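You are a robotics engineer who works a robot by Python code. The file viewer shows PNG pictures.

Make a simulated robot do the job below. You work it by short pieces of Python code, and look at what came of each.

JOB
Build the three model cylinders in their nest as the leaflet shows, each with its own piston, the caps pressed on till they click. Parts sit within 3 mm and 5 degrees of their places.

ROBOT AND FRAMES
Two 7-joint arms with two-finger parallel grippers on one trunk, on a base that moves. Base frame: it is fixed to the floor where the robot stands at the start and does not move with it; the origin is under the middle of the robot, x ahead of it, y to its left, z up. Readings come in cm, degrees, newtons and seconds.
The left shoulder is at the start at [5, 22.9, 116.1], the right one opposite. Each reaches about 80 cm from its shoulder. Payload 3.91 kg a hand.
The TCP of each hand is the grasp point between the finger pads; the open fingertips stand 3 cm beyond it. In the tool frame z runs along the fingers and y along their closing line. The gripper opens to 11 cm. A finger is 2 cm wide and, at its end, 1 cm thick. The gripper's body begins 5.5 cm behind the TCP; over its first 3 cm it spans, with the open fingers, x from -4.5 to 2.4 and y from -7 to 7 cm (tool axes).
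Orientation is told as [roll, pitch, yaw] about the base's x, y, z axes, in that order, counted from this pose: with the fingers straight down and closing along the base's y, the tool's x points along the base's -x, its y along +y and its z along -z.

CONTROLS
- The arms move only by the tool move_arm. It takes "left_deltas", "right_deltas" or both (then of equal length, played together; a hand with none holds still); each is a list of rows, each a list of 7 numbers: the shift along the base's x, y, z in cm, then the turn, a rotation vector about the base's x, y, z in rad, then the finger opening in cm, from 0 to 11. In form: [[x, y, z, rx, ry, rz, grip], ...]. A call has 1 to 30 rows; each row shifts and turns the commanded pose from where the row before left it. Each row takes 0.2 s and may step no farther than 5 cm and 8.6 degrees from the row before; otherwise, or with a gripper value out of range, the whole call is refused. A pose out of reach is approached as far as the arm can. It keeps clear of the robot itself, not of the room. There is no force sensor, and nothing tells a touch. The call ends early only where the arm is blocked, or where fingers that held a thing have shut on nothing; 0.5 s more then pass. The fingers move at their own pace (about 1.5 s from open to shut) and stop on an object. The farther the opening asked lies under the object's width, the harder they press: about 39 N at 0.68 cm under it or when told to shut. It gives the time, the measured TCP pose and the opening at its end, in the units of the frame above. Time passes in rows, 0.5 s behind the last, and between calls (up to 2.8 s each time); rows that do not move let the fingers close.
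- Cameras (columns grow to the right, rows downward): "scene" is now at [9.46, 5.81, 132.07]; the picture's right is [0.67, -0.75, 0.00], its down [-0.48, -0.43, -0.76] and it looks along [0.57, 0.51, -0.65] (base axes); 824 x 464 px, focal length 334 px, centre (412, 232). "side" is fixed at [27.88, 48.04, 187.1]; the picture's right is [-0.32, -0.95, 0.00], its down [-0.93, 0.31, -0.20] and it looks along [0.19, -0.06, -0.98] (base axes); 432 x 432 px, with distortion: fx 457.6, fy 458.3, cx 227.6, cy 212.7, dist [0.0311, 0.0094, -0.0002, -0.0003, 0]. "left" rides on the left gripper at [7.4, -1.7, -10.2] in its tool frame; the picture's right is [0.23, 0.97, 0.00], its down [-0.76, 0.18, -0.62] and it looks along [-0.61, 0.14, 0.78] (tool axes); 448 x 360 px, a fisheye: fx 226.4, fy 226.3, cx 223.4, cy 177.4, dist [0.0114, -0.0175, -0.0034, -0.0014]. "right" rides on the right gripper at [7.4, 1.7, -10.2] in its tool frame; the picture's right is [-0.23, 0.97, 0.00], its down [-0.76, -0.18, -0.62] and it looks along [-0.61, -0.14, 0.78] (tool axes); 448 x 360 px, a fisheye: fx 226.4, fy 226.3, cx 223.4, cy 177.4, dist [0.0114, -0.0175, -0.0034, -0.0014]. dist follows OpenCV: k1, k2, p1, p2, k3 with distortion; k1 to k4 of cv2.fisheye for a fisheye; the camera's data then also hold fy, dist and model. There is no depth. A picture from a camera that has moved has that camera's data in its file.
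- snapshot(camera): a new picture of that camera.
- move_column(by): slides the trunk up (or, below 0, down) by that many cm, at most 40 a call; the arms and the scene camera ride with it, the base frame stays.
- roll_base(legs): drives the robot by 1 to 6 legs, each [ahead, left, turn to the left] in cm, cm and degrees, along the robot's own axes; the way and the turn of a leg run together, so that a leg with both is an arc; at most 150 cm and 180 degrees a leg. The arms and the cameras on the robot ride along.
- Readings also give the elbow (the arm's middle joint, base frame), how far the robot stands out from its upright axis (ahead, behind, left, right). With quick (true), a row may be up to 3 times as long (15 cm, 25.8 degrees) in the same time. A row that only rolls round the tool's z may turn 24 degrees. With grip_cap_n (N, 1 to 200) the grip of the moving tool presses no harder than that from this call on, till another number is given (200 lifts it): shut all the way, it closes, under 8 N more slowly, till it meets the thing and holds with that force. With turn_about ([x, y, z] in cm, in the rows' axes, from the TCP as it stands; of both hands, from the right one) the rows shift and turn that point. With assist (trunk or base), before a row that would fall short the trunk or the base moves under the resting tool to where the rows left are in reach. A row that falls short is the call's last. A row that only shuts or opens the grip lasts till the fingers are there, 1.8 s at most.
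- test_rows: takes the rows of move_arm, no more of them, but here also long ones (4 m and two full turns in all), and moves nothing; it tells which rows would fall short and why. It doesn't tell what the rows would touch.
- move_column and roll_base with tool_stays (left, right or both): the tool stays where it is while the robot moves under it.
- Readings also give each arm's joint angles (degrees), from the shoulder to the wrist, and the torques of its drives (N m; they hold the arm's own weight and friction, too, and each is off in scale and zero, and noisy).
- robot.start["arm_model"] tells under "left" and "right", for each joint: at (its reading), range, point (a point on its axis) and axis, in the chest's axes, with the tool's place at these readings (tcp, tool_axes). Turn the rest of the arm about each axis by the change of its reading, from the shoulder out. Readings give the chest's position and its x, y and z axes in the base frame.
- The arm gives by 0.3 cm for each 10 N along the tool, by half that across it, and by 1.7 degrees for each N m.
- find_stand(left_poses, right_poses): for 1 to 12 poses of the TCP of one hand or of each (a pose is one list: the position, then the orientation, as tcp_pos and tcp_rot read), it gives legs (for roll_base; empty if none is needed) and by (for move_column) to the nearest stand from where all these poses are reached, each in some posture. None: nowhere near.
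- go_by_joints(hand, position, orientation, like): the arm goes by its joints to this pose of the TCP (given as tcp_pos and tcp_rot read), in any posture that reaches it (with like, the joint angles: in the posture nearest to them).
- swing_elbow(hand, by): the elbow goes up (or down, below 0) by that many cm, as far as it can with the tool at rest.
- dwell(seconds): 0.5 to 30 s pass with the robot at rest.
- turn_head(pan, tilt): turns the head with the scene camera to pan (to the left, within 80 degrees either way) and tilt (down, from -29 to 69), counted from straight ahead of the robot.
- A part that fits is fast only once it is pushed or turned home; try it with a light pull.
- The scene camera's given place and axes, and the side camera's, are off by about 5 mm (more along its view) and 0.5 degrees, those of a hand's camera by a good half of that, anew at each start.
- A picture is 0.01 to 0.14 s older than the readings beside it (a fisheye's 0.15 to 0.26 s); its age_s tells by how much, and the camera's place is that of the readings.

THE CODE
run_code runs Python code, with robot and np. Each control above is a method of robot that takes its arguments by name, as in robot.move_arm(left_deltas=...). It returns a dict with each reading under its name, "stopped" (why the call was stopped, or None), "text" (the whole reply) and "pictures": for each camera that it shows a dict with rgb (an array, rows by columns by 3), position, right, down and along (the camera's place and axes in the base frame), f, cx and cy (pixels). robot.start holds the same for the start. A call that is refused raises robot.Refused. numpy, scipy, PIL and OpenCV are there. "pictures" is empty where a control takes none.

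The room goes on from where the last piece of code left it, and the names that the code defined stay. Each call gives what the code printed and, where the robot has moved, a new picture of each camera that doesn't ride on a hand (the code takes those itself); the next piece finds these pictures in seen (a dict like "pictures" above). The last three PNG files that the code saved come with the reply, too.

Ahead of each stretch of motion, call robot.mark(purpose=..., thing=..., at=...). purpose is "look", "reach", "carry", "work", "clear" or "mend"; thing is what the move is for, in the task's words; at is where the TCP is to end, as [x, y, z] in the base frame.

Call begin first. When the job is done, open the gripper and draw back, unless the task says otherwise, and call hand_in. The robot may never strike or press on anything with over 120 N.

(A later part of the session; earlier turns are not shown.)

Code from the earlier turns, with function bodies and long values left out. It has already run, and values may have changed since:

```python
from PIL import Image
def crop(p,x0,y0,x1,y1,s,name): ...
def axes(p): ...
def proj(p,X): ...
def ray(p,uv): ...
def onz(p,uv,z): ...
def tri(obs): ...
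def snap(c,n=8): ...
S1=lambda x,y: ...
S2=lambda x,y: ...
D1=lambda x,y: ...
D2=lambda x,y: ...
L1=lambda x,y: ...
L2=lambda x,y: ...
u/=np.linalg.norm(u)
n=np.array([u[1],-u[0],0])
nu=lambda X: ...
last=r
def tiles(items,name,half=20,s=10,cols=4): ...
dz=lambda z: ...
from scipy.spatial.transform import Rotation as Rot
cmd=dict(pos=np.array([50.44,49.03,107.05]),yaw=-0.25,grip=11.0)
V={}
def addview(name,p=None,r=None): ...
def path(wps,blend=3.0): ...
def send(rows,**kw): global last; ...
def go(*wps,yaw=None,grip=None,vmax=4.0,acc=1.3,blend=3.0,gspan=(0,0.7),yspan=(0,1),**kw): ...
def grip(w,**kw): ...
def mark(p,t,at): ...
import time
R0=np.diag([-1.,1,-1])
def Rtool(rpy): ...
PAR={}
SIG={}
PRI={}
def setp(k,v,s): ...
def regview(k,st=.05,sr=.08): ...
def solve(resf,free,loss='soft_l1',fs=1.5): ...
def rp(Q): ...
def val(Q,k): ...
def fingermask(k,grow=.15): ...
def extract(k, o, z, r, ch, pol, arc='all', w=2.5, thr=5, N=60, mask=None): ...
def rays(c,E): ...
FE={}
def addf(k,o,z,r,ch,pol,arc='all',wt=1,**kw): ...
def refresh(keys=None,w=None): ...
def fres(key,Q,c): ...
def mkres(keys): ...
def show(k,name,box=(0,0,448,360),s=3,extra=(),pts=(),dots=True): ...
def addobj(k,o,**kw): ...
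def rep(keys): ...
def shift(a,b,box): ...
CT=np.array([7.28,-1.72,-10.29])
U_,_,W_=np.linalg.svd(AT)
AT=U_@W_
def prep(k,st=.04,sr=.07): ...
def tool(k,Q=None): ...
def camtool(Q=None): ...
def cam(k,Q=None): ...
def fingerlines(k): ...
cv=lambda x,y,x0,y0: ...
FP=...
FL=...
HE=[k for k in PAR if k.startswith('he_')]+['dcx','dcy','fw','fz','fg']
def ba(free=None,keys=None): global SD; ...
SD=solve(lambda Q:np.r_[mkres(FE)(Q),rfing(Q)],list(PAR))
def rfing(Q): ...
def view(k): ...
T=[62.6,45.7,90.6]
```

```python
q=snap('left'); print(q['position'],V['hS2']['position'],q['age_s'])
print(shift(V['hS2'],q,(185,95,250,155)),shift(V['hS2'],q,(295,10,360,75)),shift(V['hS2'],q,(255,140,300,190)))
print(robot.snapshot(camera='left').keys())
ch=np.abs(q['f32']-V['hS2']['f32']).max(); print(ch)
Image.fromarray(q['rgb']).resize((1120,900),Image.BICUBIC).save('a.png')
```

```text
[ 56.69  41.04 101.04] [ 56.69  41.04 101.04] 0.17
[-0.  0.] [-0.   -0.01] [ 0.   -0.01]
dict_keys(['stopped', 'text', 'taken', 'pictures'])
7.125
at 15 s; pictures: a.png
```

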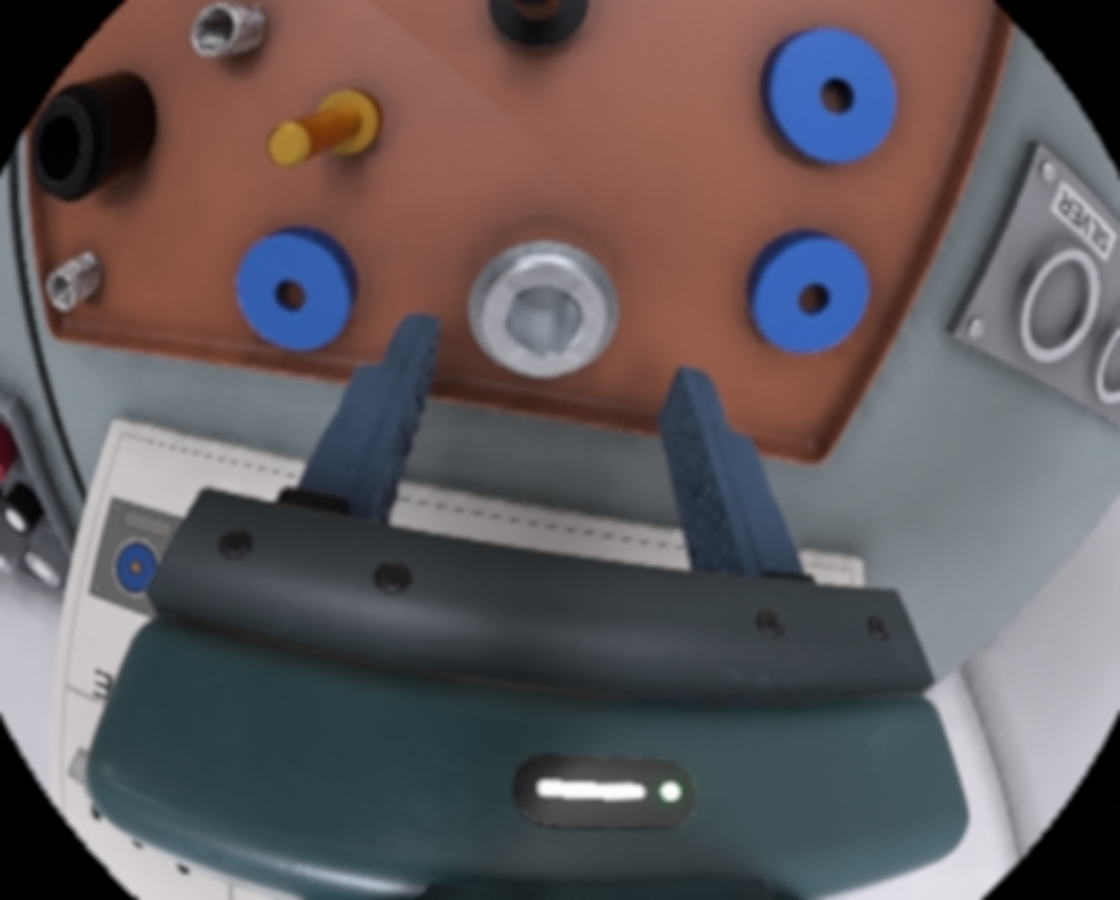

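```python
def addobj(k,o,kind=None,zs='',**kw):
    t=kind or o; Z=lambda z:z+zs
    if t.startswith('cap'):
        addf(k,o,Z('capz'),'capR','B',-1,**kw); addf(k,o,Z('capz'),'capr','B',1,N=24,**kw); addf(k,o,Z('trayz'),'capR','R',1,'near',wt=.4,**kw)
    elif t.startswith('ring'):
        addf(k,o,'ringz','ringR','L',-1,**kw); addf(k,o,'ringz','ringr','L',1,**kw)
    elif t=='pW': addf(k,o,'ptz','pWr','L',-1,'far',N=24,**kw); addf(k,o,'phz','pWR','L',-1,'far',N=36,**kw)
    elif t=='pB': addf(k,o,'ptz','pBr','R',1,'far',N=24,thr=12,**kw); addf(k,o,'phz','pBR','R',1,'far',N=36,thr=12,**kw); addf(k,o,'trayz','pBR','R',1,'near',N=36,**kw)
    elif t=='pG': addf(k,o,'ptz','pGr','G',-1,N=24,**kw); addf(k,o,'phz','pGR','G',-1,N=36,**kw)
    elif t=='bS': addf(k,o,Z('btz'),'bSr','L',1,N=40,**kw); addf(k,o,Z('bsz'),'bR','B',-1,'near',**kw)
    elif t=='bB': addf(k,o,Z('btz'),'bBr','L',1,N=40,thr=2,**kw); addf(k,o,Z('trayz'),'bR','R',1,'near',**kw)
    elif t=='bR': addf(k,o,Z('btz'),'bRr','R',1,N=40,**kw); addf(k,o,Z('trayz'),'bR','G',1,'near',**kw)
    elif t.startswith('sp'): addf(k,o,'spz','spR','B',-1,'far',N=30,wt=.6,**kw); addf(k,o,'spz','spr','L',1,N=24,wt=.6,**kw)
def newobj(o,X): setp(o+'x',X[0],1); setp(o+'y',X[1],1)
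XY=lambda o:np.array([PAR[o+'x'],PAR[o+'y']])
setp('bsz',85.55,.4); PAR['bR']=2.33; PAR['ptz']=87.8; PAR['pWr']=.58
del FE[('v1','pW','ptz','pWr')]
for k in list(FE):
    if k[1] in('pG','bS'): del FE[k]
newobj('bS2',onz(cam('hS2'),(653/3,383/3),PAR['btz']))
for k in ['aS','gS']: prep(k,.1,.2)
for k in ['aS','gS','hS2']:
    for o in 'cap1 cap2 cap3 ringS pG sp2 sp3 bB'.split(): addobj(k,o)
addobj('hS2','bS2','bS'); addobj('hS','bS'); addobj('v1','bS'); addobj('hS','pG'); addobj('v0','pG')
t=time.time(); ba(); refresh(w=1.5); ba(); print(time.time()-t); rep(PAR)
show('hS2','a.png',(0,0,448,220),4)
```

```text
med res px 0.143
med res px 0.136
36.889896392822266
he_t0 0.09(0.03), he_r0 -0.20(0.11), he_t1 -0.21(0.05), he_r1 -0.10(0.14), he_t2 -0.78(0.11), he_r2 -0.17(0.13), dcx 0.25(0.35), dcy 0.31(0.35), v0_t0 0.04(0.08), v0_r0 0.01(0.10), v0_t1 -0.02(0.08), v0_r1 -0.06(0.13), v0_t2 0.14(0.08), v0_r2 -0.05(0.08), v1_t0 0.05(0.03), v1_r0 0.01(0.06), v1_t1 0.01(0.03), v1_r1 -0.05(0.06), v1_t2 -0.02(0.03), v1_r2 -0.04(0.05), hS_t0 -0.02(0.03), hS_r0 0.03(0.05), hS_t1 -0.07(0.03), hS_r1 0.08(0.06), hS_t2 0.06(0.02), hS_r2 -0.01(0.04), cap1x 50.70(0.05), cap1y 47.79(0.05), cap2x 56.22(0.05), cap2y 52.63(0.04), cap3x 67.67(0.07), cap3y 37.70(0.05), ringRx 39.82(0.11), ringRy 78.05(0.11), ringBx 43.32(0.09), ringBy 70.27(0.09), ringSx 46.83(0.07), ringSy 62.50(0.07), pWx 42.99(0.07), pWy 44.63(0.06), pBx 54.85(0.06), pBy 39.13(0.04), pGx 61.29(0.06), pGy 36.40(0.05), bSx 63.05(0.05), bSy 44.68(0.04), bBx 65.97(0.09), bBy 27.05(0.07), bRx 55.17(0.09), bRy 23.41(0.08), sp1x 45.99(0.07), sp1y 39.42(0.06), sp2x 60.30(0.08), sp2y 31.04(0.07), sp3x 72.73(0.12), sp3y 27.83(0.10), capz 83.67(0.10), capR 2.32(0.01), capr 0.59(0.00), ringz 83.79(0.10), ringR 2.94(0.01), ringr 2.31(0.01),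 ptz 87.61(0.11), pWr 0.68(0.04), pBr 0.53(0.03), pGr 0.57(0.01), phz 83.36(0.11), pWR 1.32(0.02), pBR 1.41(0.01), pGR 1.08(0.01), btz 86.08(0.10), bsz 85.39(0.11), bR 2.30(0.02), bN 1.85(0.50), bSr 1.15(0.01), bBr 1.24(0.01), bRr 1.39(0.02), spz 84.71(0.13), spR 0.97(0.01), spr 0.66(0.01), trayz 82.64(0.10), fw 0.96(0.02), fz 2.90(0.07), fg 0.12(0.03), aS_t0 0.02(0.03), aS_r0 -0.58(0.07), aS_t1 -0.07(0.03), aS_r1 -0.28(0.08), aS_t2 0.01(0.03), aS_r2 0.05(0.05), gS_t0 0.01(0.03), gS_r0 0.06(0.07), gS_t1 -0.03(0.03), gS_r1 0.03(0.08), gS_t2 0.00(0.03), gS_r2 0.01(0.05), hS2_t0 -0.04(0.03), hS2_r0 -0.01(0.05), hS2_t1 0.09(0.03), hS2_r1 -0.00(0.06), hS2_t2 -0.02(0.03), hS2_r2 0.06(0.04), bS2x 62.20(0.05), bS2y 45.08(0.04)
at 15 s; pictures: a.png
```

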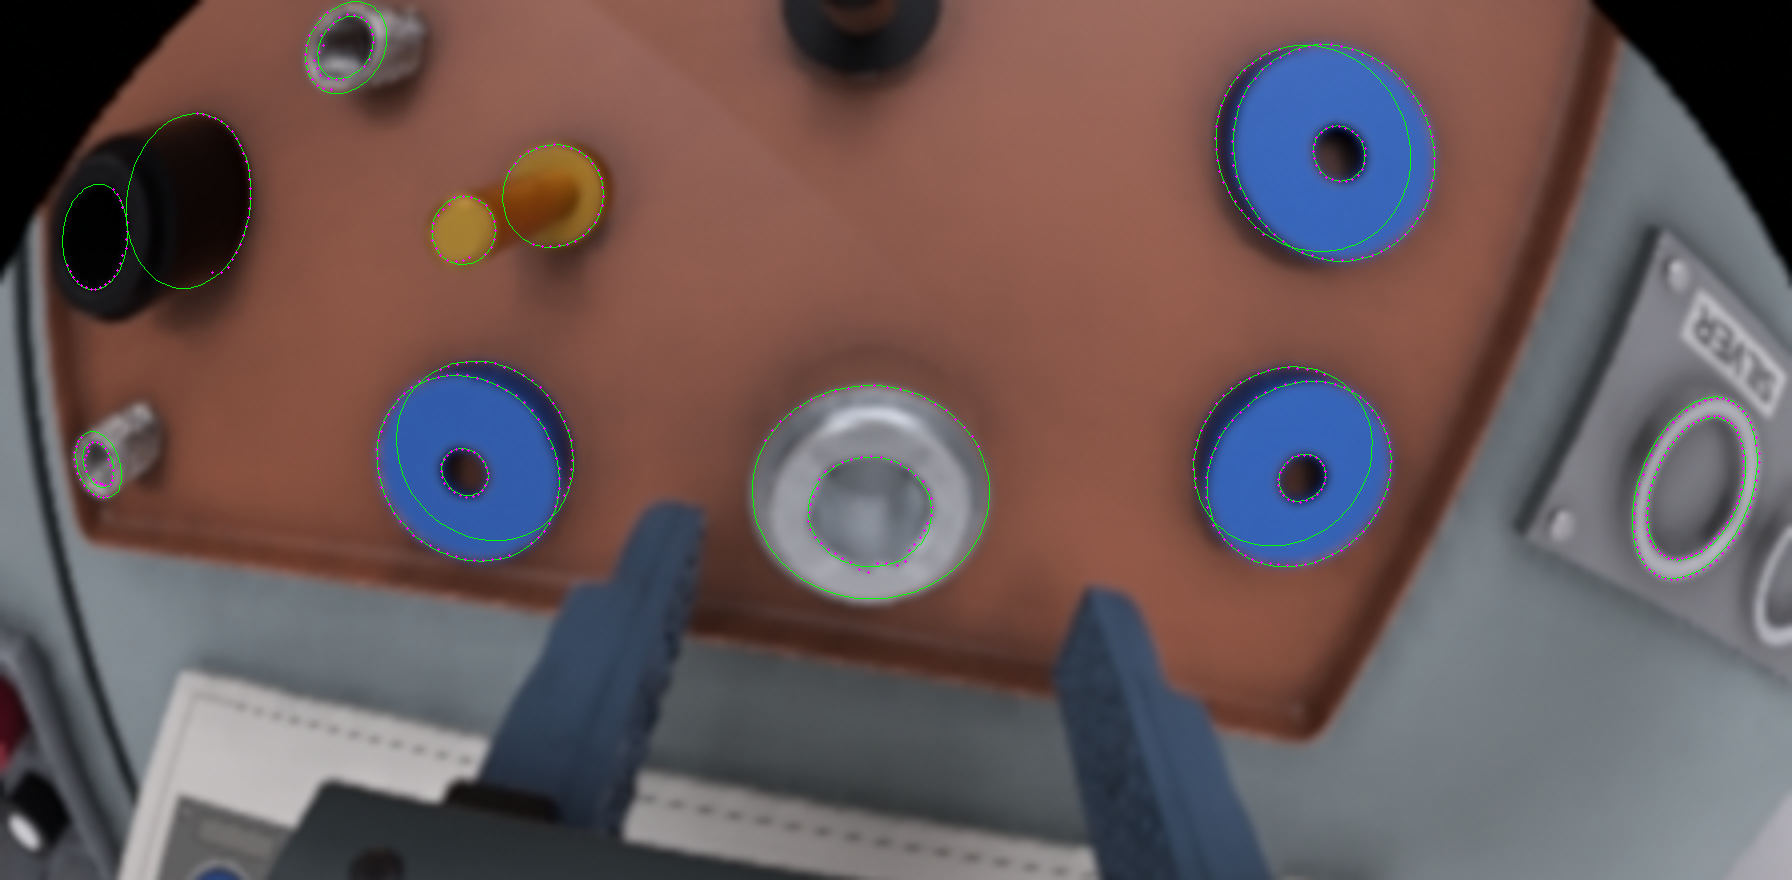

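```python
def go(*wps,yaw=None,grip=None,vmax=4.0,acc=1.3,blend=3.0,gat=0.0,yspan=(0,1),settle=1,pre=(),test=False,**kw):
    start=cmd['pos']+(np.array(pre)[:,:3].sum(0) if len(pre) else 0)
    pts,s=path([start]+[np.array(w,float) for w in wps],blend); L=s[-1]
    dy=0 if yaw is None else yaw-cmd['yaw']; g0=pre[-1][6] if len(pre) else cmd['grip']; g1=g0 if grip is None else grip
    N=1
    while True:
        i=np.arange(N)+.5; v=np.minimum(vmax,acc*np.minimum(i,N-i)); f=np.r_[0,np.cumsum(v)]/v.sum()
        fy=np.clip((f-yspan[0])/(yspan[1]-yspan[0]),0,1)
        if v.sum()>=L and abs(dy)*np.diff(fy).max()<8: break
        N+=1
    Q=np.stack([np.interp(f*L,s,pts[:,k]) for k in range(3)],1)
    rows=list(pre)+[[*(Q[j+1]-Q[j]),0,0,np.radians(dy*(fy[j+1]-fy[j])),g1 if f[j+1]>gat else g0] for j in range(N)]+[[0,0,0,0,0,0,g1]]*settle
    rows=[[float(v) for v in x] for x in rows]
    assert len(rows)<=30,len(rows)
    tx=robot.test_rows(left_deltas=rows)['text']
    if test: print(len(rows),tx); return
    assert 'every row is in reach' in tx,tx
    r=send(rows,**kw); assert not r['stopped'],r['text']
    return r
def err(): return np.array(last['left_tcp_pos'])-cmd['pos']
VP=lambda k:[f'{k}_{a}{i}' for a in 'tr' for i in range(3)]
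def fit(keys,free,it=2,w=1.5):
    global SD
    for i in range(it):
        SD.update(solve(mkres(keys),free,'cauchy',.8)); refresh(keys,w)
    SD.update(solve(mkres(keys),free,'cauchy',.8))
    return {k[1:]:(len(FE[k]['E']),round(float(np.median(np.abs(fres(k,PAR,cam(k[0]))))),2)) for k in keys if len(FE[k]['E'])}
def fk(k,os): return [q for q in FE if q[0]==k and q[1] in os]
def locate(k,o,kind,X,zs='',extra=()):
    newobj(o,X); addobj(k,o,kind,zs); q=fit(fk(k,[o]),[o+'x',o+'y',*extra]); T,R=tool(k)
    print(o,XY(o),'rel tool',((np.r_[XY(o),T[2]-3]-T)@R)[:2],[round(PAR[e],2) for e in extra],list(q.values())); return XY(o),q
def anchor(k,os):
    os=os.split()
    for o in os: addobj(k,o)
    q=fit(fk(k,os),VP(k)); print('anchor',k,np.array([PAR[x] for x in VP(k)]),'med',np.median([v[1] for v in q.values()]))
T=[*XY('bS2'),87.0]
mark('mend','silver barrel',T)
go([*XY('bS2'),89.4],T,vmax=1.5,acc=.8,blend=1.2)
view('aS2'); assert np.abs(err()).max()<.3
X,q=locate('aS2','bS3','bS',XY('bS2'))
assert np.linalg.norm(X-XY('bS2'))<.25 and sum(v[0] for v in q.values())>35
grip(0,grip_cap_n=25)
view('gS2')
show('gS2','b.png',(0,0,448,260),3,pts=fingerlines('gS2'),extra=[([*XY('bS2'),PAR['btz']],PAR['bSr'])])
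```

```text
t 16.1 cmd [62.2  45.08 87.  ] tcp-cmd [ 0.01  0.05 -0.05] rot [0.1, -0.1, 25.0] grip 7.47 tq [11.84, 4.23, 3.6, -1.72, -0.06, 0.01, 0.06] stopped None
aS2 T [62.21 45.09 86.96] T-cmd [ 0.01  0.01 -0.04] rpy [ 0.1  -0.09 24.98]
bS3 [62.1  45.02] rel tool [ 0.14 -0.01] [] [(37, 0.5), (21, 0.2)]
t 17.7 cmd [62.2  45.08 87.  ] tcp-cmd [0.03 0.04 0.  ] rot [0.1, -0.1, 25.0] grip 4.52 tq [11.39, 3.76, 3.61, -2.15, 0.01, -0.07, 0.03] stopped None
gS2 T [62.23 45.08 87.01] T-cmd [0.03 0.   0.01] rpy [ 0.11 -0.1  24.98]
at 18 s; pictures: scene, side, b.png
```

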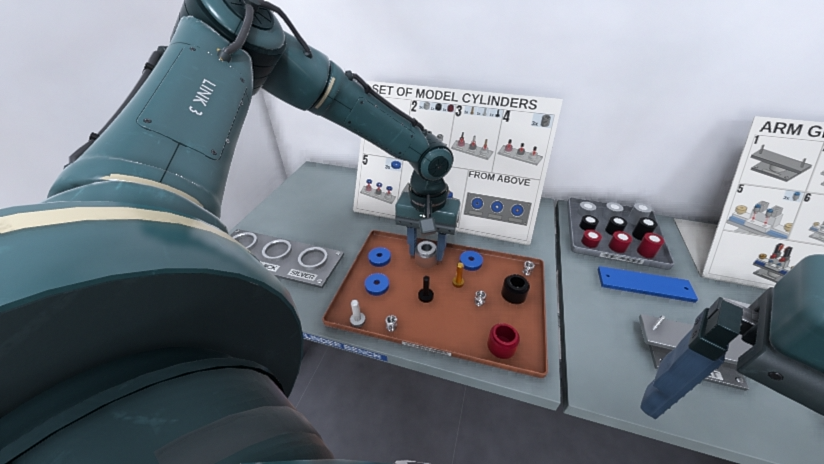

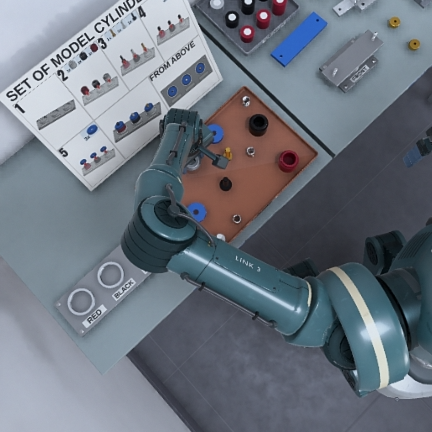

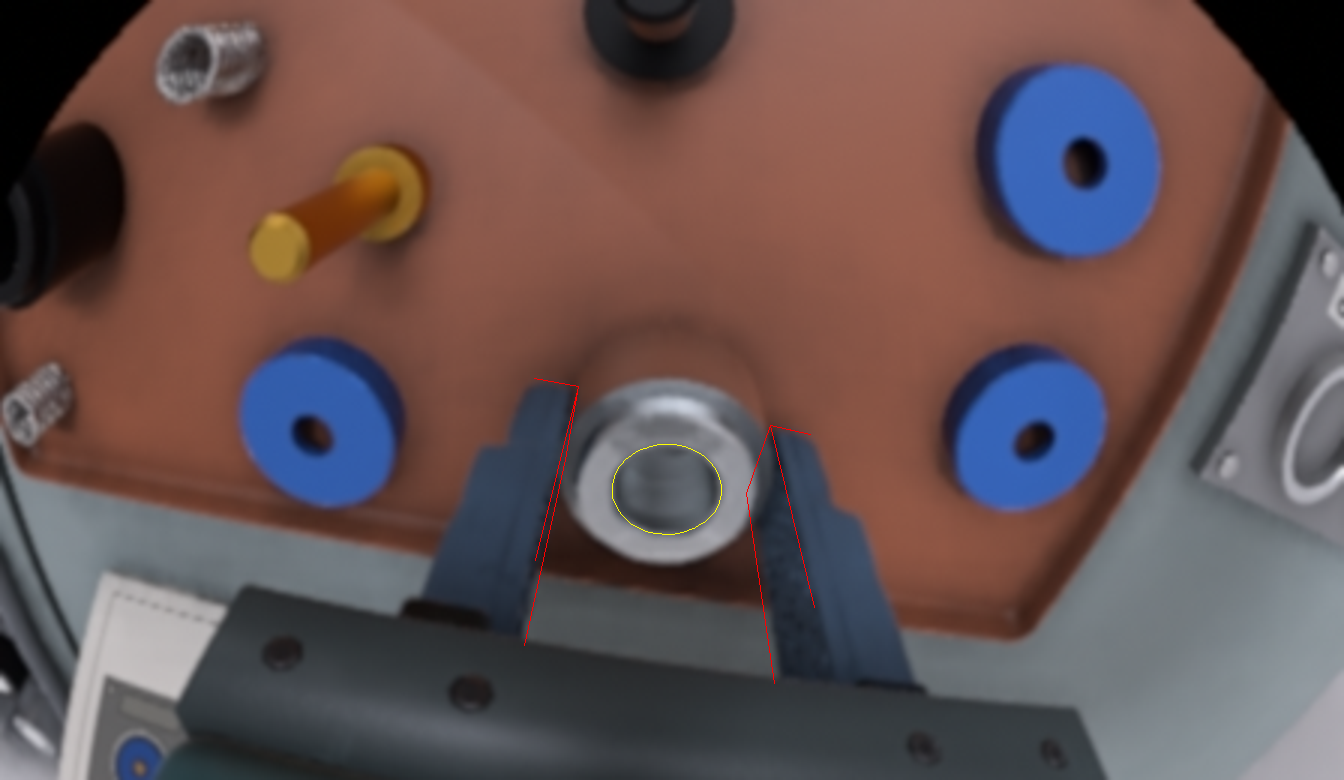

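```python
for k in ['aS2','gS2']: anchor(k,'cap1 cap2 cap3 pG sp2')
locate('gS2','bS4','bS',XY('bS2'))
T=[*XY('ringS'),89.9]
mark('carry','silver barrel',T)
go(cmd['pos']+dz(4),[*XY('ringS'),91.5],T,blend=3)
view('oS')
anchor('oS','cap1 cap2 ringB ringR')
show('oS','a.png',(0,0,448,220),4,extra=[([*XY('ringS'),PAR['ringz']],PAR['ringR'])])
print(last['left_joint angles'],last['left_elbow'])
```

```text
anchor aS2 [ 0.08  0.01  0.16  0.01 -0.    0.03] med 0.2
anchor gS2 [ 0.03  0.02 -0.07  0.02 -0.02  0.05] med 0.28
bS4 [62.24 45.08] rel tool [ 0.04 -0.01] [] [(40, 0.36), (17, 0.19)]
t 20.1 cmd [46.83 62.5  89.9 ] tcp-cmd [ 0.01 -0.1   0.01] rot [0.1, -0.1, 25.0] grip 4.52 tq [5.32, 13.99, 4.11, -1.38, -0.05, 0.0, 0.04] stopped None
oS T [46.78 62.43 89.91] T-cmd [-0.05 -0.08  0.01] rpy [ 0.1  -0.08 24.96]
anchor oS [ 0.07  0.02  0.15  0.05 -0.03  0.03] med 0.25
[-0.4, 108.4, -30.5, 102.9, 103.6, -56.9, 29.1] [21.48, 62.37, 124.96]
at 20 s; pictures: scene, side, a.png
```

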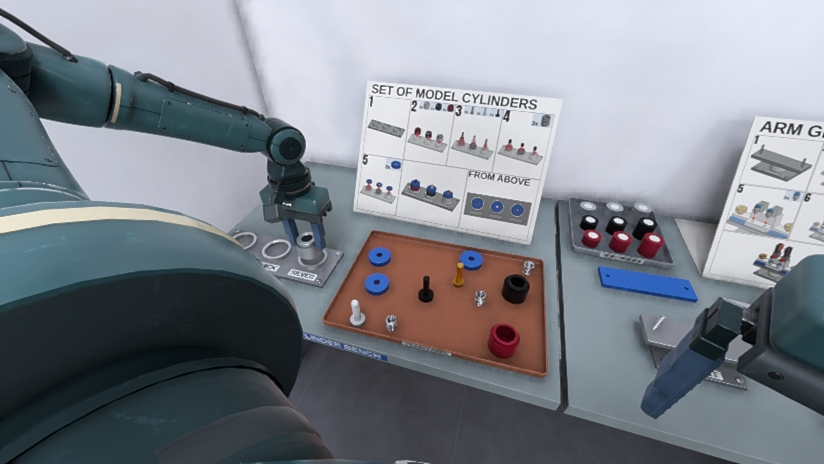

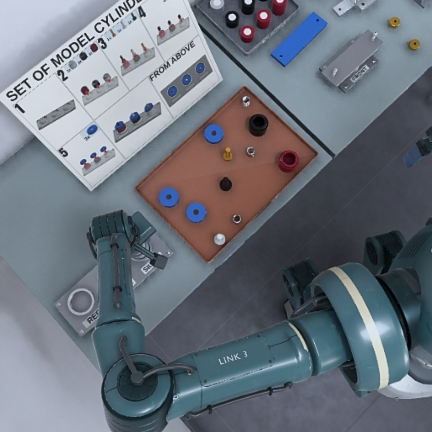

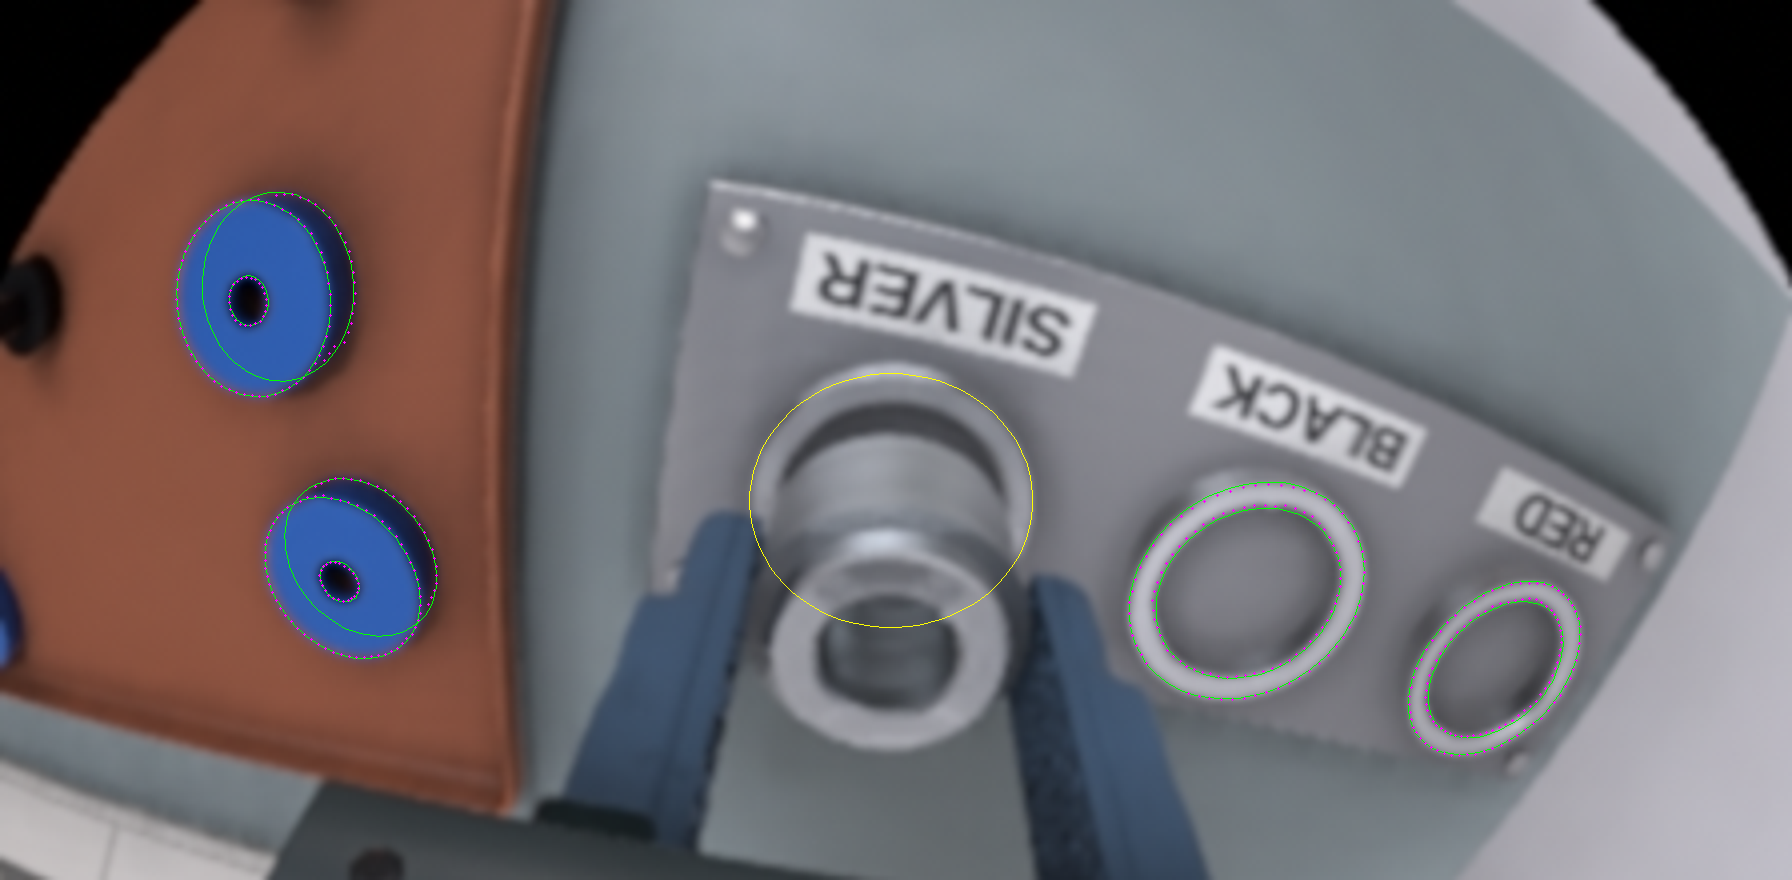

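```python
for k in ['hS','aS2','oS','hS2']: SIG[k+'_t2']=.2
SIG['hS2_t0']=SIG['hS2_t1']=.1
addf('oS','ringS','ringz','ringr','L',1,'near'); addf('oS','ringS','ringz','ringR','L',-1,lambda D:(np.abs(D@u)>.55)&(D@n<0.1))
addobj('gS2','bS4','bS')
for k in fk('aS2',['bS3']): del FE[k]
def ba(free=None,keys=None,it=6):
    # Gauss-Newton with per-view sparse numeric Jacobian
    global SD
    keys=[k for k in (keys or FE) if len(FE[k]['E'])>3]; free=free or list(PAR); ix={k:i for i,k in enumerate(free)}
    pr=np.array([PRI[k] for k in free]); sg=np.array([SIG[k] for k in free])
    for _ in range(it):
        x=np.array([PAR[k] for k in free]); H=np.diag(1/sg**2); b=(x-pr)/sg**2; allr=[]
        def acc(r,J,ids,w): 
            H[np.ix_(ids,ids)]+=J.T@(J*w[:,None]); b[ids]+=J.T@(w*r)
        def pert(p): Q=dict(PAR); Q[p]+=1e-4; return Q
        r=rfing(PAR); ps=[p for p in HE if p in ix]
        if ps: acc(r,np.stack([(rfing(pert(p))-r)/1e-4 for p in ps],1),[ix[p] for p in ps],np.ones(len(r)))
        for v in {k[0] for k in keys}:
            c0=cam(v); cp={p:cam(v,pert(p)) for p in HE[:8]+VP(v) if p in ix}
            for k in keys:
                if k[0]!=v: continue
                s=FE[k]['wt']/.5; r=fres(k,PAR,c0); allr.append(r)
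                op=[p for p in (k[1]+'x',k[1]+'y',k[2],k[3]) if isinstance(p,str) and p in ix]
                if not(cp or op): continue
                J=np.stack([fres(k,PAR,c)-r for c in cp.values()]+[fres(k,pert(p),c0)-r for p in op],1)/1e-4
                acc(r*s,J*s,[ix[p] for p in list(cp)+op],1/(1+(r/.4)**2))
        PAR.update(zip(free,x-np.linalg.solve(H,b)))
    SD.update(zip(free,np.sqrt(np.diag(np.linalg.inv(H))))); print('med res px %.3f'%np.median(np.abs(np.concatenate(allr))))
t=time.time(); ba(); refresh(w=1.5); ba(); print(time.time()-t); rep([k for k in PAR if '_r' not in k or k.startswith('he')])
T0,R_=tool('gS2'); T1,R1=tool('oS'); print(T0,T1)
off=(np.r_[XY('bS4'),PAR['trayz']]-T0)@R_; B=T1+R1@off; print('off',off,'barrel bottom',B,'ring',XY('ringS'))
print('slip px',shift(V['gS2'],V['oS'],(190,160,255,192)))
show('oS','a.png',(160,70,290,200),9,extra=[(B,2.3),(B+dz(PAR['btz']-PAR['trayz']),PAR['bSr']),(B+dz(PAR['btz']-PAR['trayz']),1.9)])
```

```text
med res px 0.171
med res px 0.188
3.3297414779663086
he_t0 0.05(0.02), he_r0 -0.14(0.09), he_t1 -0.23(0.05), he_r1 -0.18(0.10), he_t2 -0.70(0.10), he_r2 -0.11(0.08), dcx 0.14(0.32), dcy 0.59(0.30), v0_t0 0.03(0.07), v0_t1 -0.03(0.06), v0_t2 0.17(0.07), v1_t0 0.02(0.03), v1_t1 0.00(0.03), v1_t2 0.01(0.03), hS_t0 -0.06(0.02), hS_t1 -0.06(0.02), hS_t2 0.11(0.03), cap1x 50.69(0.04), cap1y 47.79(0.03), cap2x 56.20(0.04), cap2y 52.64(0.03), cap3x 67.64(0.05), cap3y 37.74(0.04), ringRx 39.77(0.06), ringRy 78.00(0.07), ringBx 43.29(0.05), ringBy 70.24(0.06), ringSx 46.79(0.05), ringSy 62.48(0.04), pWx 42.99(0.05), pWy 44.63(0.05), pBx 54.85(0.05), pBy 39.15(0.04), pGx 61.28(0.05), pGy 36.44(0.04), bSx 63.04(0.05), bSy 44.71(0.03), bBx 65.99(0.06), bBy 27.09(0.05), bRx 55.19(0.07), bRy 23.45(0.06), sp1x 46.03(0.06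), sp1y 39.41(0.05), sp2x 60.30(0.06), sp2y 31.06(0.06), sp3x 72.74(0.10), sp3y 27.86(0.08), capz 83.67(0.10), capR 2.32(0.00), capr 0.59(0.00), ringz 83.79(0.10), ringR 2.93(0.01), ringr 2.32(0.01), ptz 87.64(0.10), pWr 0.66(0.03), pBr 0.50(0.02), pGr 0.57(0.00), phz 83.37(0.10), pWR 1.31(0.02), pBR 1.41(0.01), pGR 1.08(0.00), btz 86.04(0.10), bsz 85.40(0.10), bR 2.31(0.02), bN 1.85(0.50), bSr 1.14(0.01), bBr 1.24(0.01), bRr 1.39(0.02), spz 84.70(0.12), spR 0.95(0.01), spr 0.69(0.01), trayz 82.62(0.10), fw 0.95(0.02), fz 2.90(0.07), fg 0.10(0.03), aS_t0 -0.02(0.02), aS_t1 -0.06(0.02), aS_t2 0.06(0.03), gS_t0 -0.03(0.02), gS_t1 -0.02(0.02), gS_t2 0.04(0.03), hS2_t0 -0.08(0.02), hS2_t1 0.10(0.02), hS2_t2 0.02(0.03), bS2x 62.19(0.05), bS2y 45.10(0.04), aS2_t0 0.03(0.02), aS2_t1 0.02(0.02), aS2_t2 0.21(0.03), bS3x 62.20(1.00), bS3y 45.08(1.00), gS2_t0 -0.01(0.02), gS2_t1 0.04(0.02), gS2_t2 -0.02(0.03), bS4x 62.23(0.05), bS4y 45.11(0.04), oS_t0 0.03(0.03), oS_t1 -0.00(0.03), oS_t2 0.22(0.03)
[62.22 45.12 86.99] [46.81 62.43 90.12]
off [ 0.01 -0.02  4.37] barrel bottom [46.82 62.42 85.75] ring [46.79 62.48]
slip px [-0.08  0.64]
at 20 s; pictures: a.png
```

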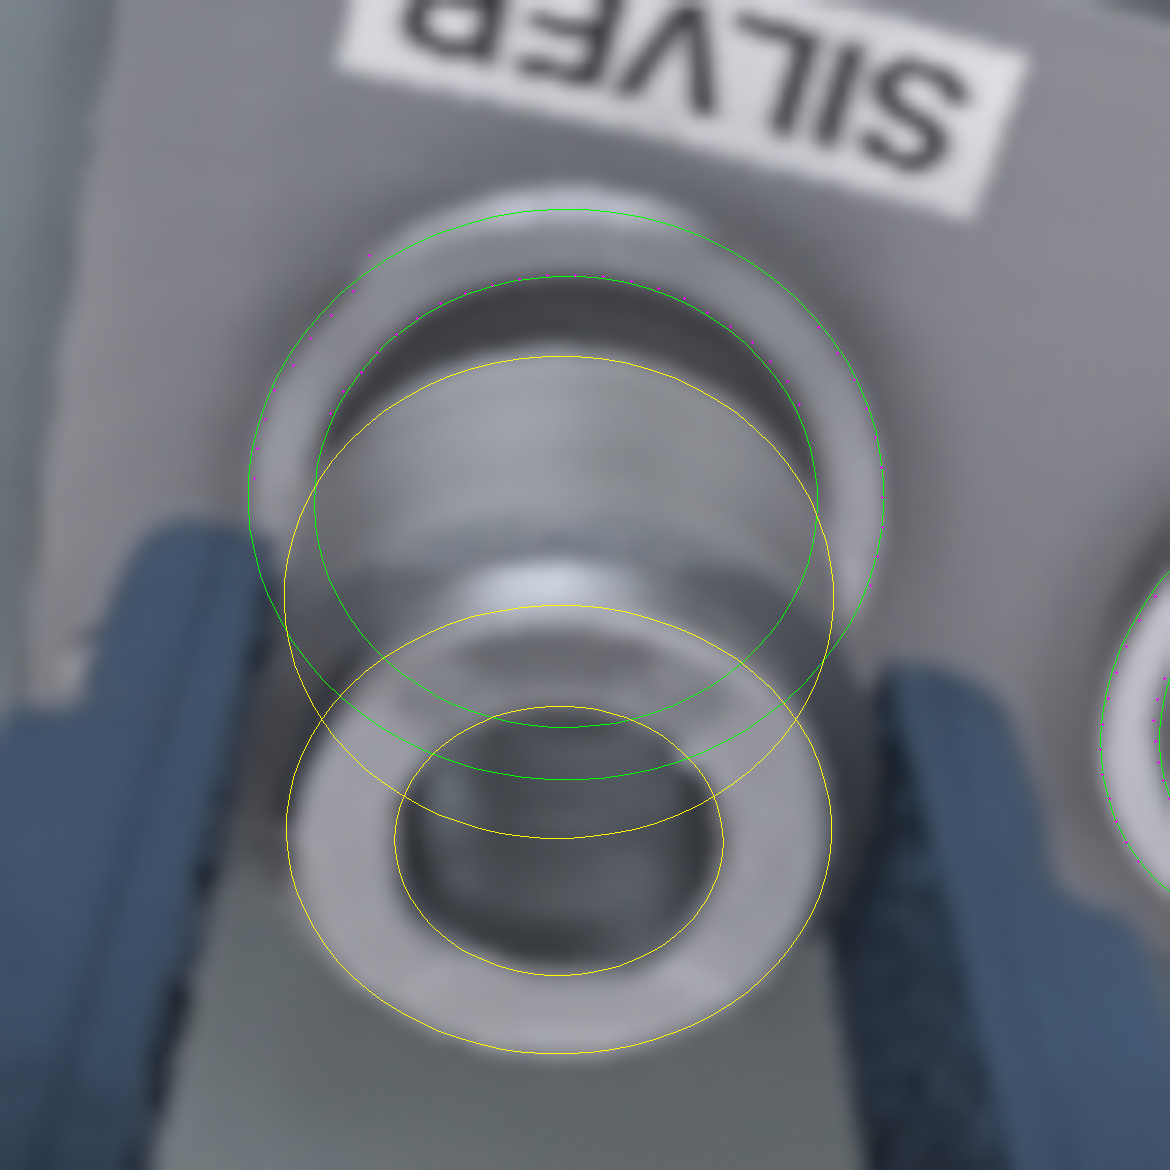

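```python
AM=robot.start['arm_model']['left']
def fkin(q):
    R=np.eye(3); t=np.zeros(3); Ps=[];As=[]
    for i in range(7):
        p=R@np.array(AM['point'][i])+t; a=R@np.array(AM['axis'][i]); Ps.append(p); As.append(a)
        Ri=Rot.from_rotvec(a*np.radians(q[i]-AM['at'][i])).as_matrix(); R=Ri@R; t=Ri@(t-p)+p
    return R@np.array(AM['tcp'])+t,np.array(Ps),np.array(As)
def force(ref,r=None):
    r=r or last; x,Ps,As=fkin(r['left_joint angles']); J=np.cross(As,(x-dz(3))-Ps)/100
    d=np.array(r['left_joint torques'])-ref['left_joint torques']; w=1/np.array([.5,.5,.3,.3,.08,.08,.08])
    return -np.linalg.lstsq(J*w[:,None],d*w,rcond=None)[0]
def down(T,ref=None,step=1.0,**kw):
    # straight approach: sideways part done early, soft end
    d=np.array(T,float)-cmd['pos']; L=abs(d[2]); st=[]; s=.08
    while L>1e-6:
        a=min(s,L); st.append(a); L-=a; s=min(step,s*3.2)
    st=st[::-1]
    if len(st)>2 and st[0]<.3*st[1]: st[1]+=st[0]; st=st[1:]
    m=1 if len(st)<4 else 2
    rows=[[d[0]/m*(i<m),d[1]/m*(i<m),np.sign(d[2])*a,0,0,0,cmd['grip']] for i,a in enumerate(st)]
    r=send(rows,**kw)
    if ref is not None: print('   F',force(ref))
    return r
ref=last
T=cmd['pos']+[0,.07,0]; T[2]=87.3
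mark('carry','silver barrel',T)
down([*T[:2],87.85],ref)
if err()[2]<.17 and force(ref)[2]<5:
    down(T,ref)
view('pS'); SIG['pS_t2']=.15; anchor('pS','cap1 cap2 ringB ringR')
show('pS','a.png',(130,70,350,210),6,dots=False)
```

```text
t 21.1 cmd [46.83 62.57 87.85] tcp-cmd [ 0.15 -0.06  0.  ] rot [0.0, -0.2, 25.0] grip 4.52 tq [4.58, 13.79, 4.09, -0.23, -0.06, -0.62, 0.07] stopped None
   F [ 2.7   0.59 -1.71]
t 22.0 cmd [46.83 62.57 87.3 ] tcp-cmd [ 0.13 -0.09  0.08] rot [0.0, -0.2, 25.0] grip 4.52 tq [3.49, 13.16, 2.81, -0.73, -0.01, -0.56, 0.0] stopped None
   F [2.52 0.24 2.21]
pS T [46.9  62.53 87.32] T-cmd [ 0.07 -0.05  0.02] rpy [ 0.   -0.27 25.04]
anchor pS [-0.1   0.07  0.06  0.1   0.09 -0.05] med 0.245
at 22 s; pictures: scene, side, a.png
```

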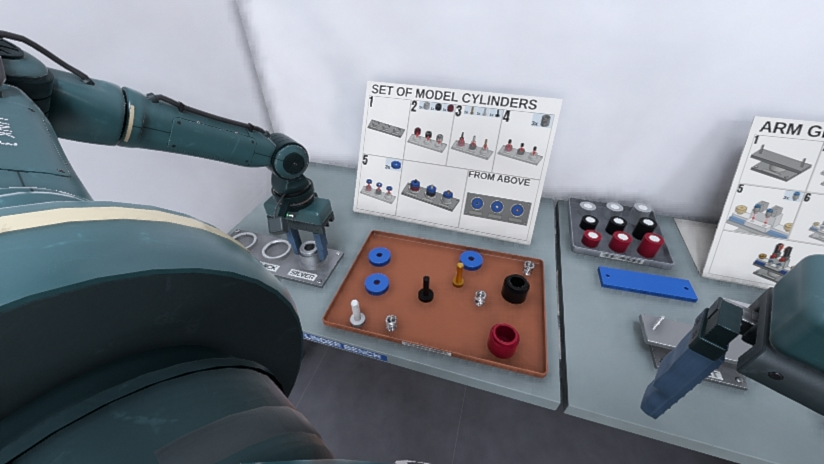

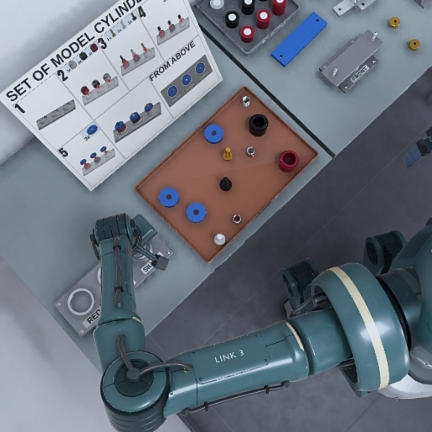

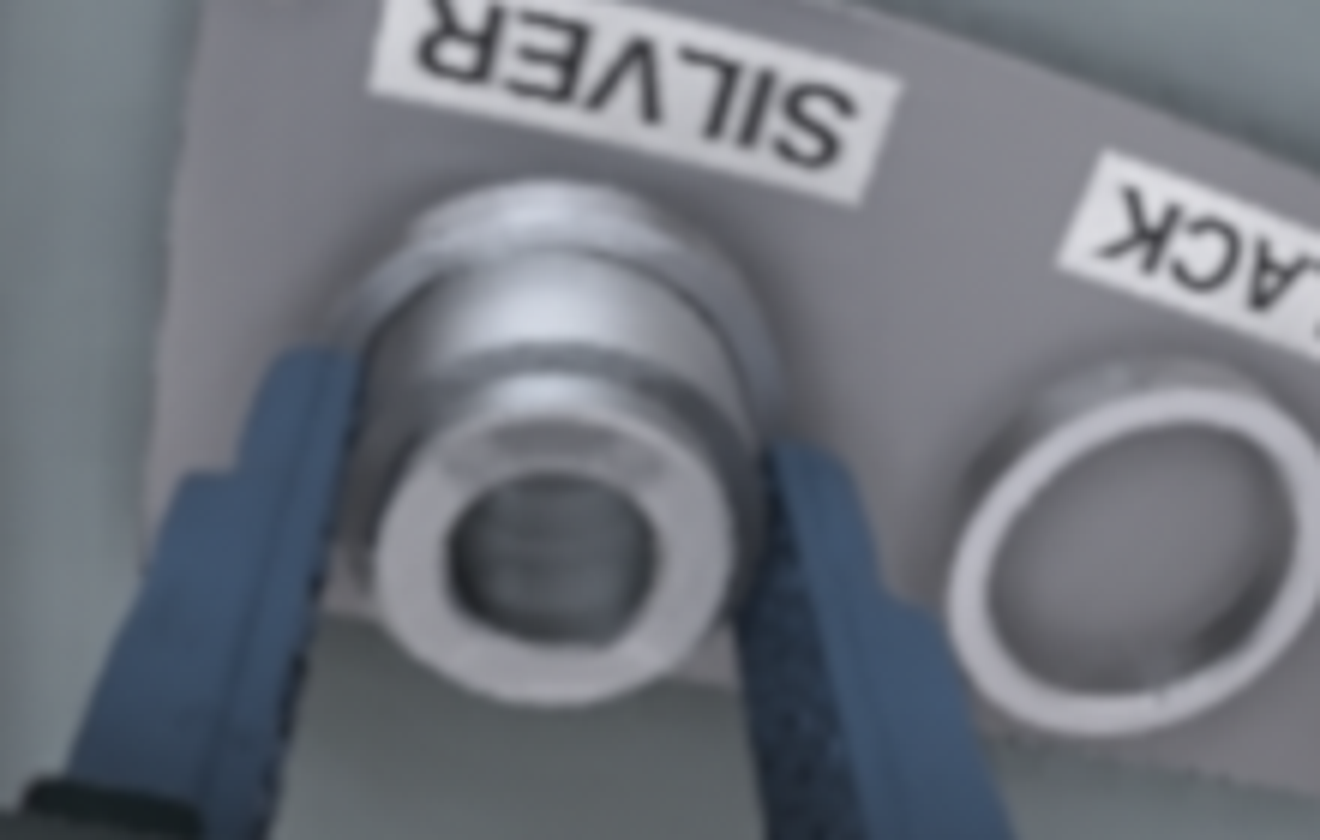

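```python
T=cmd['pos']+[.04,0,-.25]
mark('work','silver barrel',T)
down(T,ref)
view('pS2'); SIG['pS2_t2']=.15; anchor('pS2','cap1 cap2 ringB ringR'); print(tool('pS')[0],tool('pS2')[0],shift(V['pS'],V['pS2'],(190,135,255,192)))
```

```text
t 22.6 cmd [46.87 62.57 87.05] tcp-cmd [ 0.1  -0.1   0.32] rot [0.1, -0.2, 25.0] grip 4.52 tq [2.61, 11.09, 1.88, -0.5, -0.01, -0.2, -0.06] stopped None
   F [0.85 0.39 8.24]
pS2 T [46.91 62.52 87.32] T-cmd [ 0.04 -0.05  0.27] rpy [ 0.08 -0.24 25.04]
anchor pS2 [-0.1   0.07  0.07  0.09  0.07 -0.06] med 0.27
[46.8  62.59 87.39] [46.81 62.59 87.39] [0.13 0.04]
at 23 s; pictures: scene, side
```

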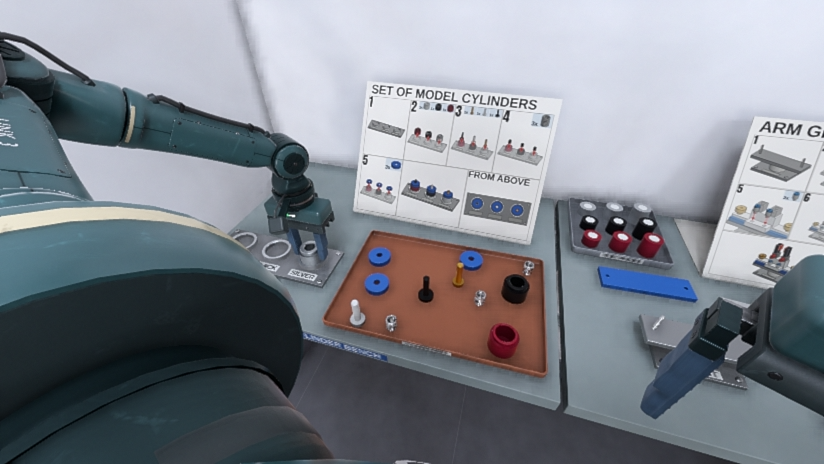

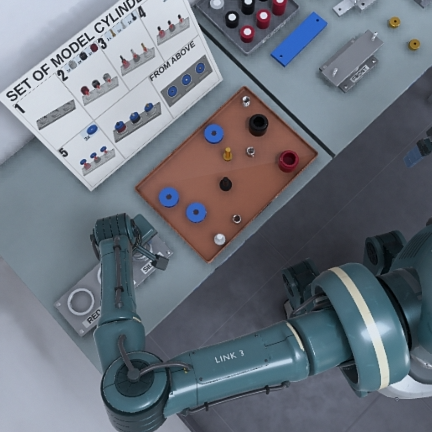

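```python
def view(k):
    p=addview(k); prep(k,.06,.07); SIG[k+'_t2']=.15; print(k,'T-cmd',p['T']-cmd['pos'],'rpy',Rot.from_matrix(p['R']@R0).as_euler('xyz',degrees=True)); return p
mark('clear','silver barrel',cmd['pos']+dz(.3))
send([[0,0,.3,0,0,0,0],[0,0,0,0,0,0,7.2]])
T=[*XY('bB'),90.3]
mark('reach','black barrel',T)
go([*cmd['pos'][:2],93.3],[*XY('bB'),93.3],T,blend=3,vmax=4.5,acc=1.5)
view('hB'); anchor('hB','cap3 pG sp2 sp3'); locate('hB','bB2','bB',XY('bB')); print(XY('bB'))
show('hB','a.png',(0,0,448,220),4)
print(last['left_joint angles'],last['left_elbow'])
```

```text
t 23.5 cmd [46.87 62.57 87.35] tcp-cmd [-0.03  0.02 -0.07] rot [0.1, -0.2, 25.0] grip 7.19 tq [4.5, 13.49, 4.47, -1.03, 0.05, -0.11, -0.01] stopped None
t 28.3 cmd [65.99 27.09 90.3 ] tcp-cmd [ 0.2   0.2  -0.13] rot [0.3, -0.1, 25.0] grip 7.19 tq [13.04, 1.95, 5.31, 1.66, 0.0, 0.0, 0.03] stopped None
hB T-cmd [ 0.11  0.12 -0.15] rpy [ 0.27 -0.16 25.02]
anchor hB [-0.03  0.15  0.18 -0.   -0.03  0.03] med 0.22
bB2 [65.95 27.18] rel tool [ 0.2  -0.13] [] [(35, 0.49), (21, 0.1)]
[65.99 27.09]
[71.4, 34.7, -74.8, 85.6, 74.3, -93.3, 73.8] [44.97, 48.66, 108.14]
at 28 s; pictures: scene, side, a.png
```

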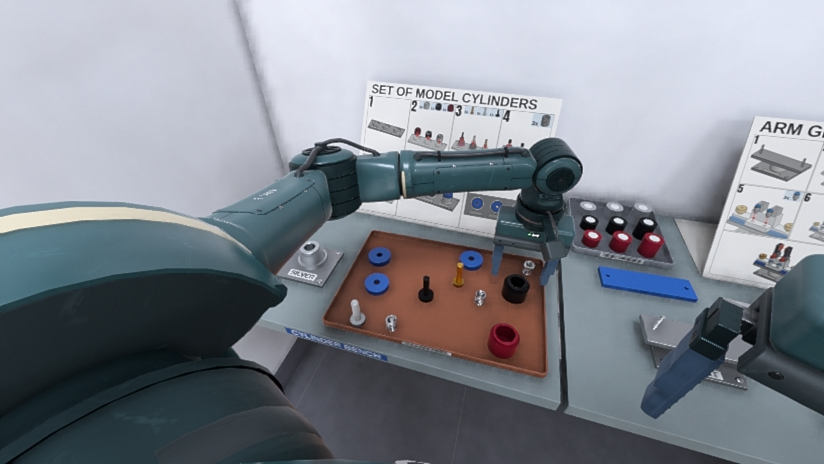

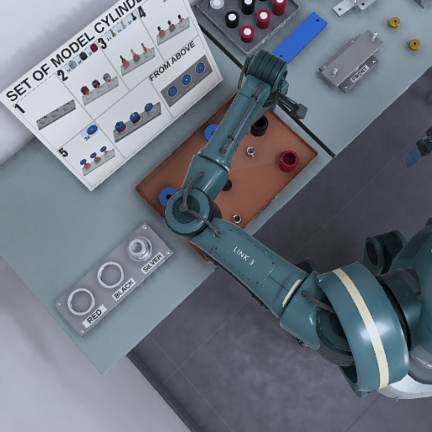

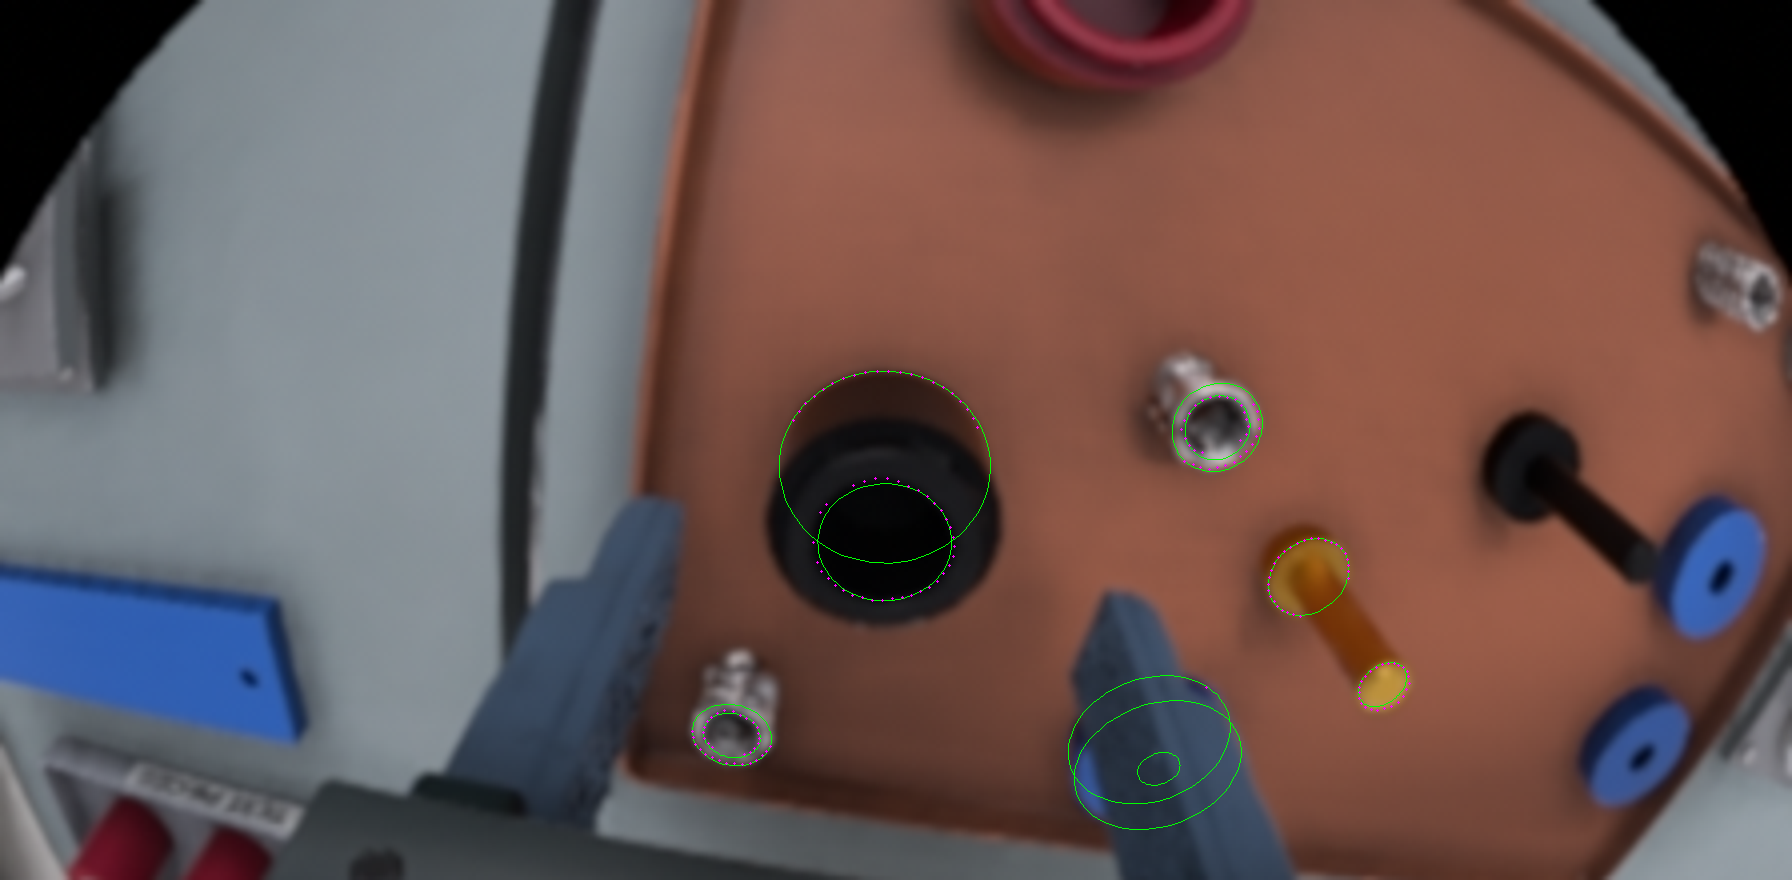

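```python
for k in fk('hB',['cap3']): del FE[k]
PAR['bBr']=1.29
T=[*(XY('bB2')-[.09,.2]),87.1]
mark('reach','black barrel',T); ref=last
down(T,ref)
view('aB'); assert np.abs(err()).max()<.35
anchor('aB','pG sp2 pB cap1 cap2')
X,q=locate('aB','bB3','bB',XY('bB2'))
assert np.linalg.norm(X-XY('bB2'))<.25 and sum(v[0] for v in q.values())>35
grip(0)
view('gB'); anchor('gB','pG sp2 pB cap1 cap2'); locate('gB','bB4','bB',XY('bB3'))
show('gB','b.png',(0,0,448,220),4)
```

```text
t 29.7 cmd [65.86 26.98 87.1 ] tcp-cmd [ 0.03  0.   -0.04] rot [0.2, -0.2, 25.0] grip 7.19 tq [12.99, 1.18, 5.13, 1.72, 0.0, -0.05, -0.06] stopped None
   F [0.19 0.05 0.2 ]
aB T-cmd [ 0.04  0.04 -0.02] rpy [ 0.17 -0.23 25.02]
anchor aB [ 0.    0.13 -0.04  0.06  0.02 -0.02] med 0.25
bB3 [65.94 27.15] rel tool [-0.03 -0.04] [] [(37, 0.4), (22, 0.2)]
t 31.3 cmd [65.86 26.98 87.1 ] tcp-cmd [ 0.03  0.   -0.06] rot [0.2, -0.2, 25.0] grip 4.49 tq [12.75, 1.58, 5.28, 1.69, 0.0, -0.11, -0.01] stopped None
gB T-cmd [ 0.04  0.04 -0.03] rpy [ 0.17 -0.23 25.01]
anchor gB [ 0.    0.14 -0.11  0.05  0.   -0.04] med 0.29
bB4 [65.93 27.17] rel tool [-0.03 -0.02] [] [(38, 0.3), (21, 0.19)]
at 31 s; pictures: scene, side, b.png
```

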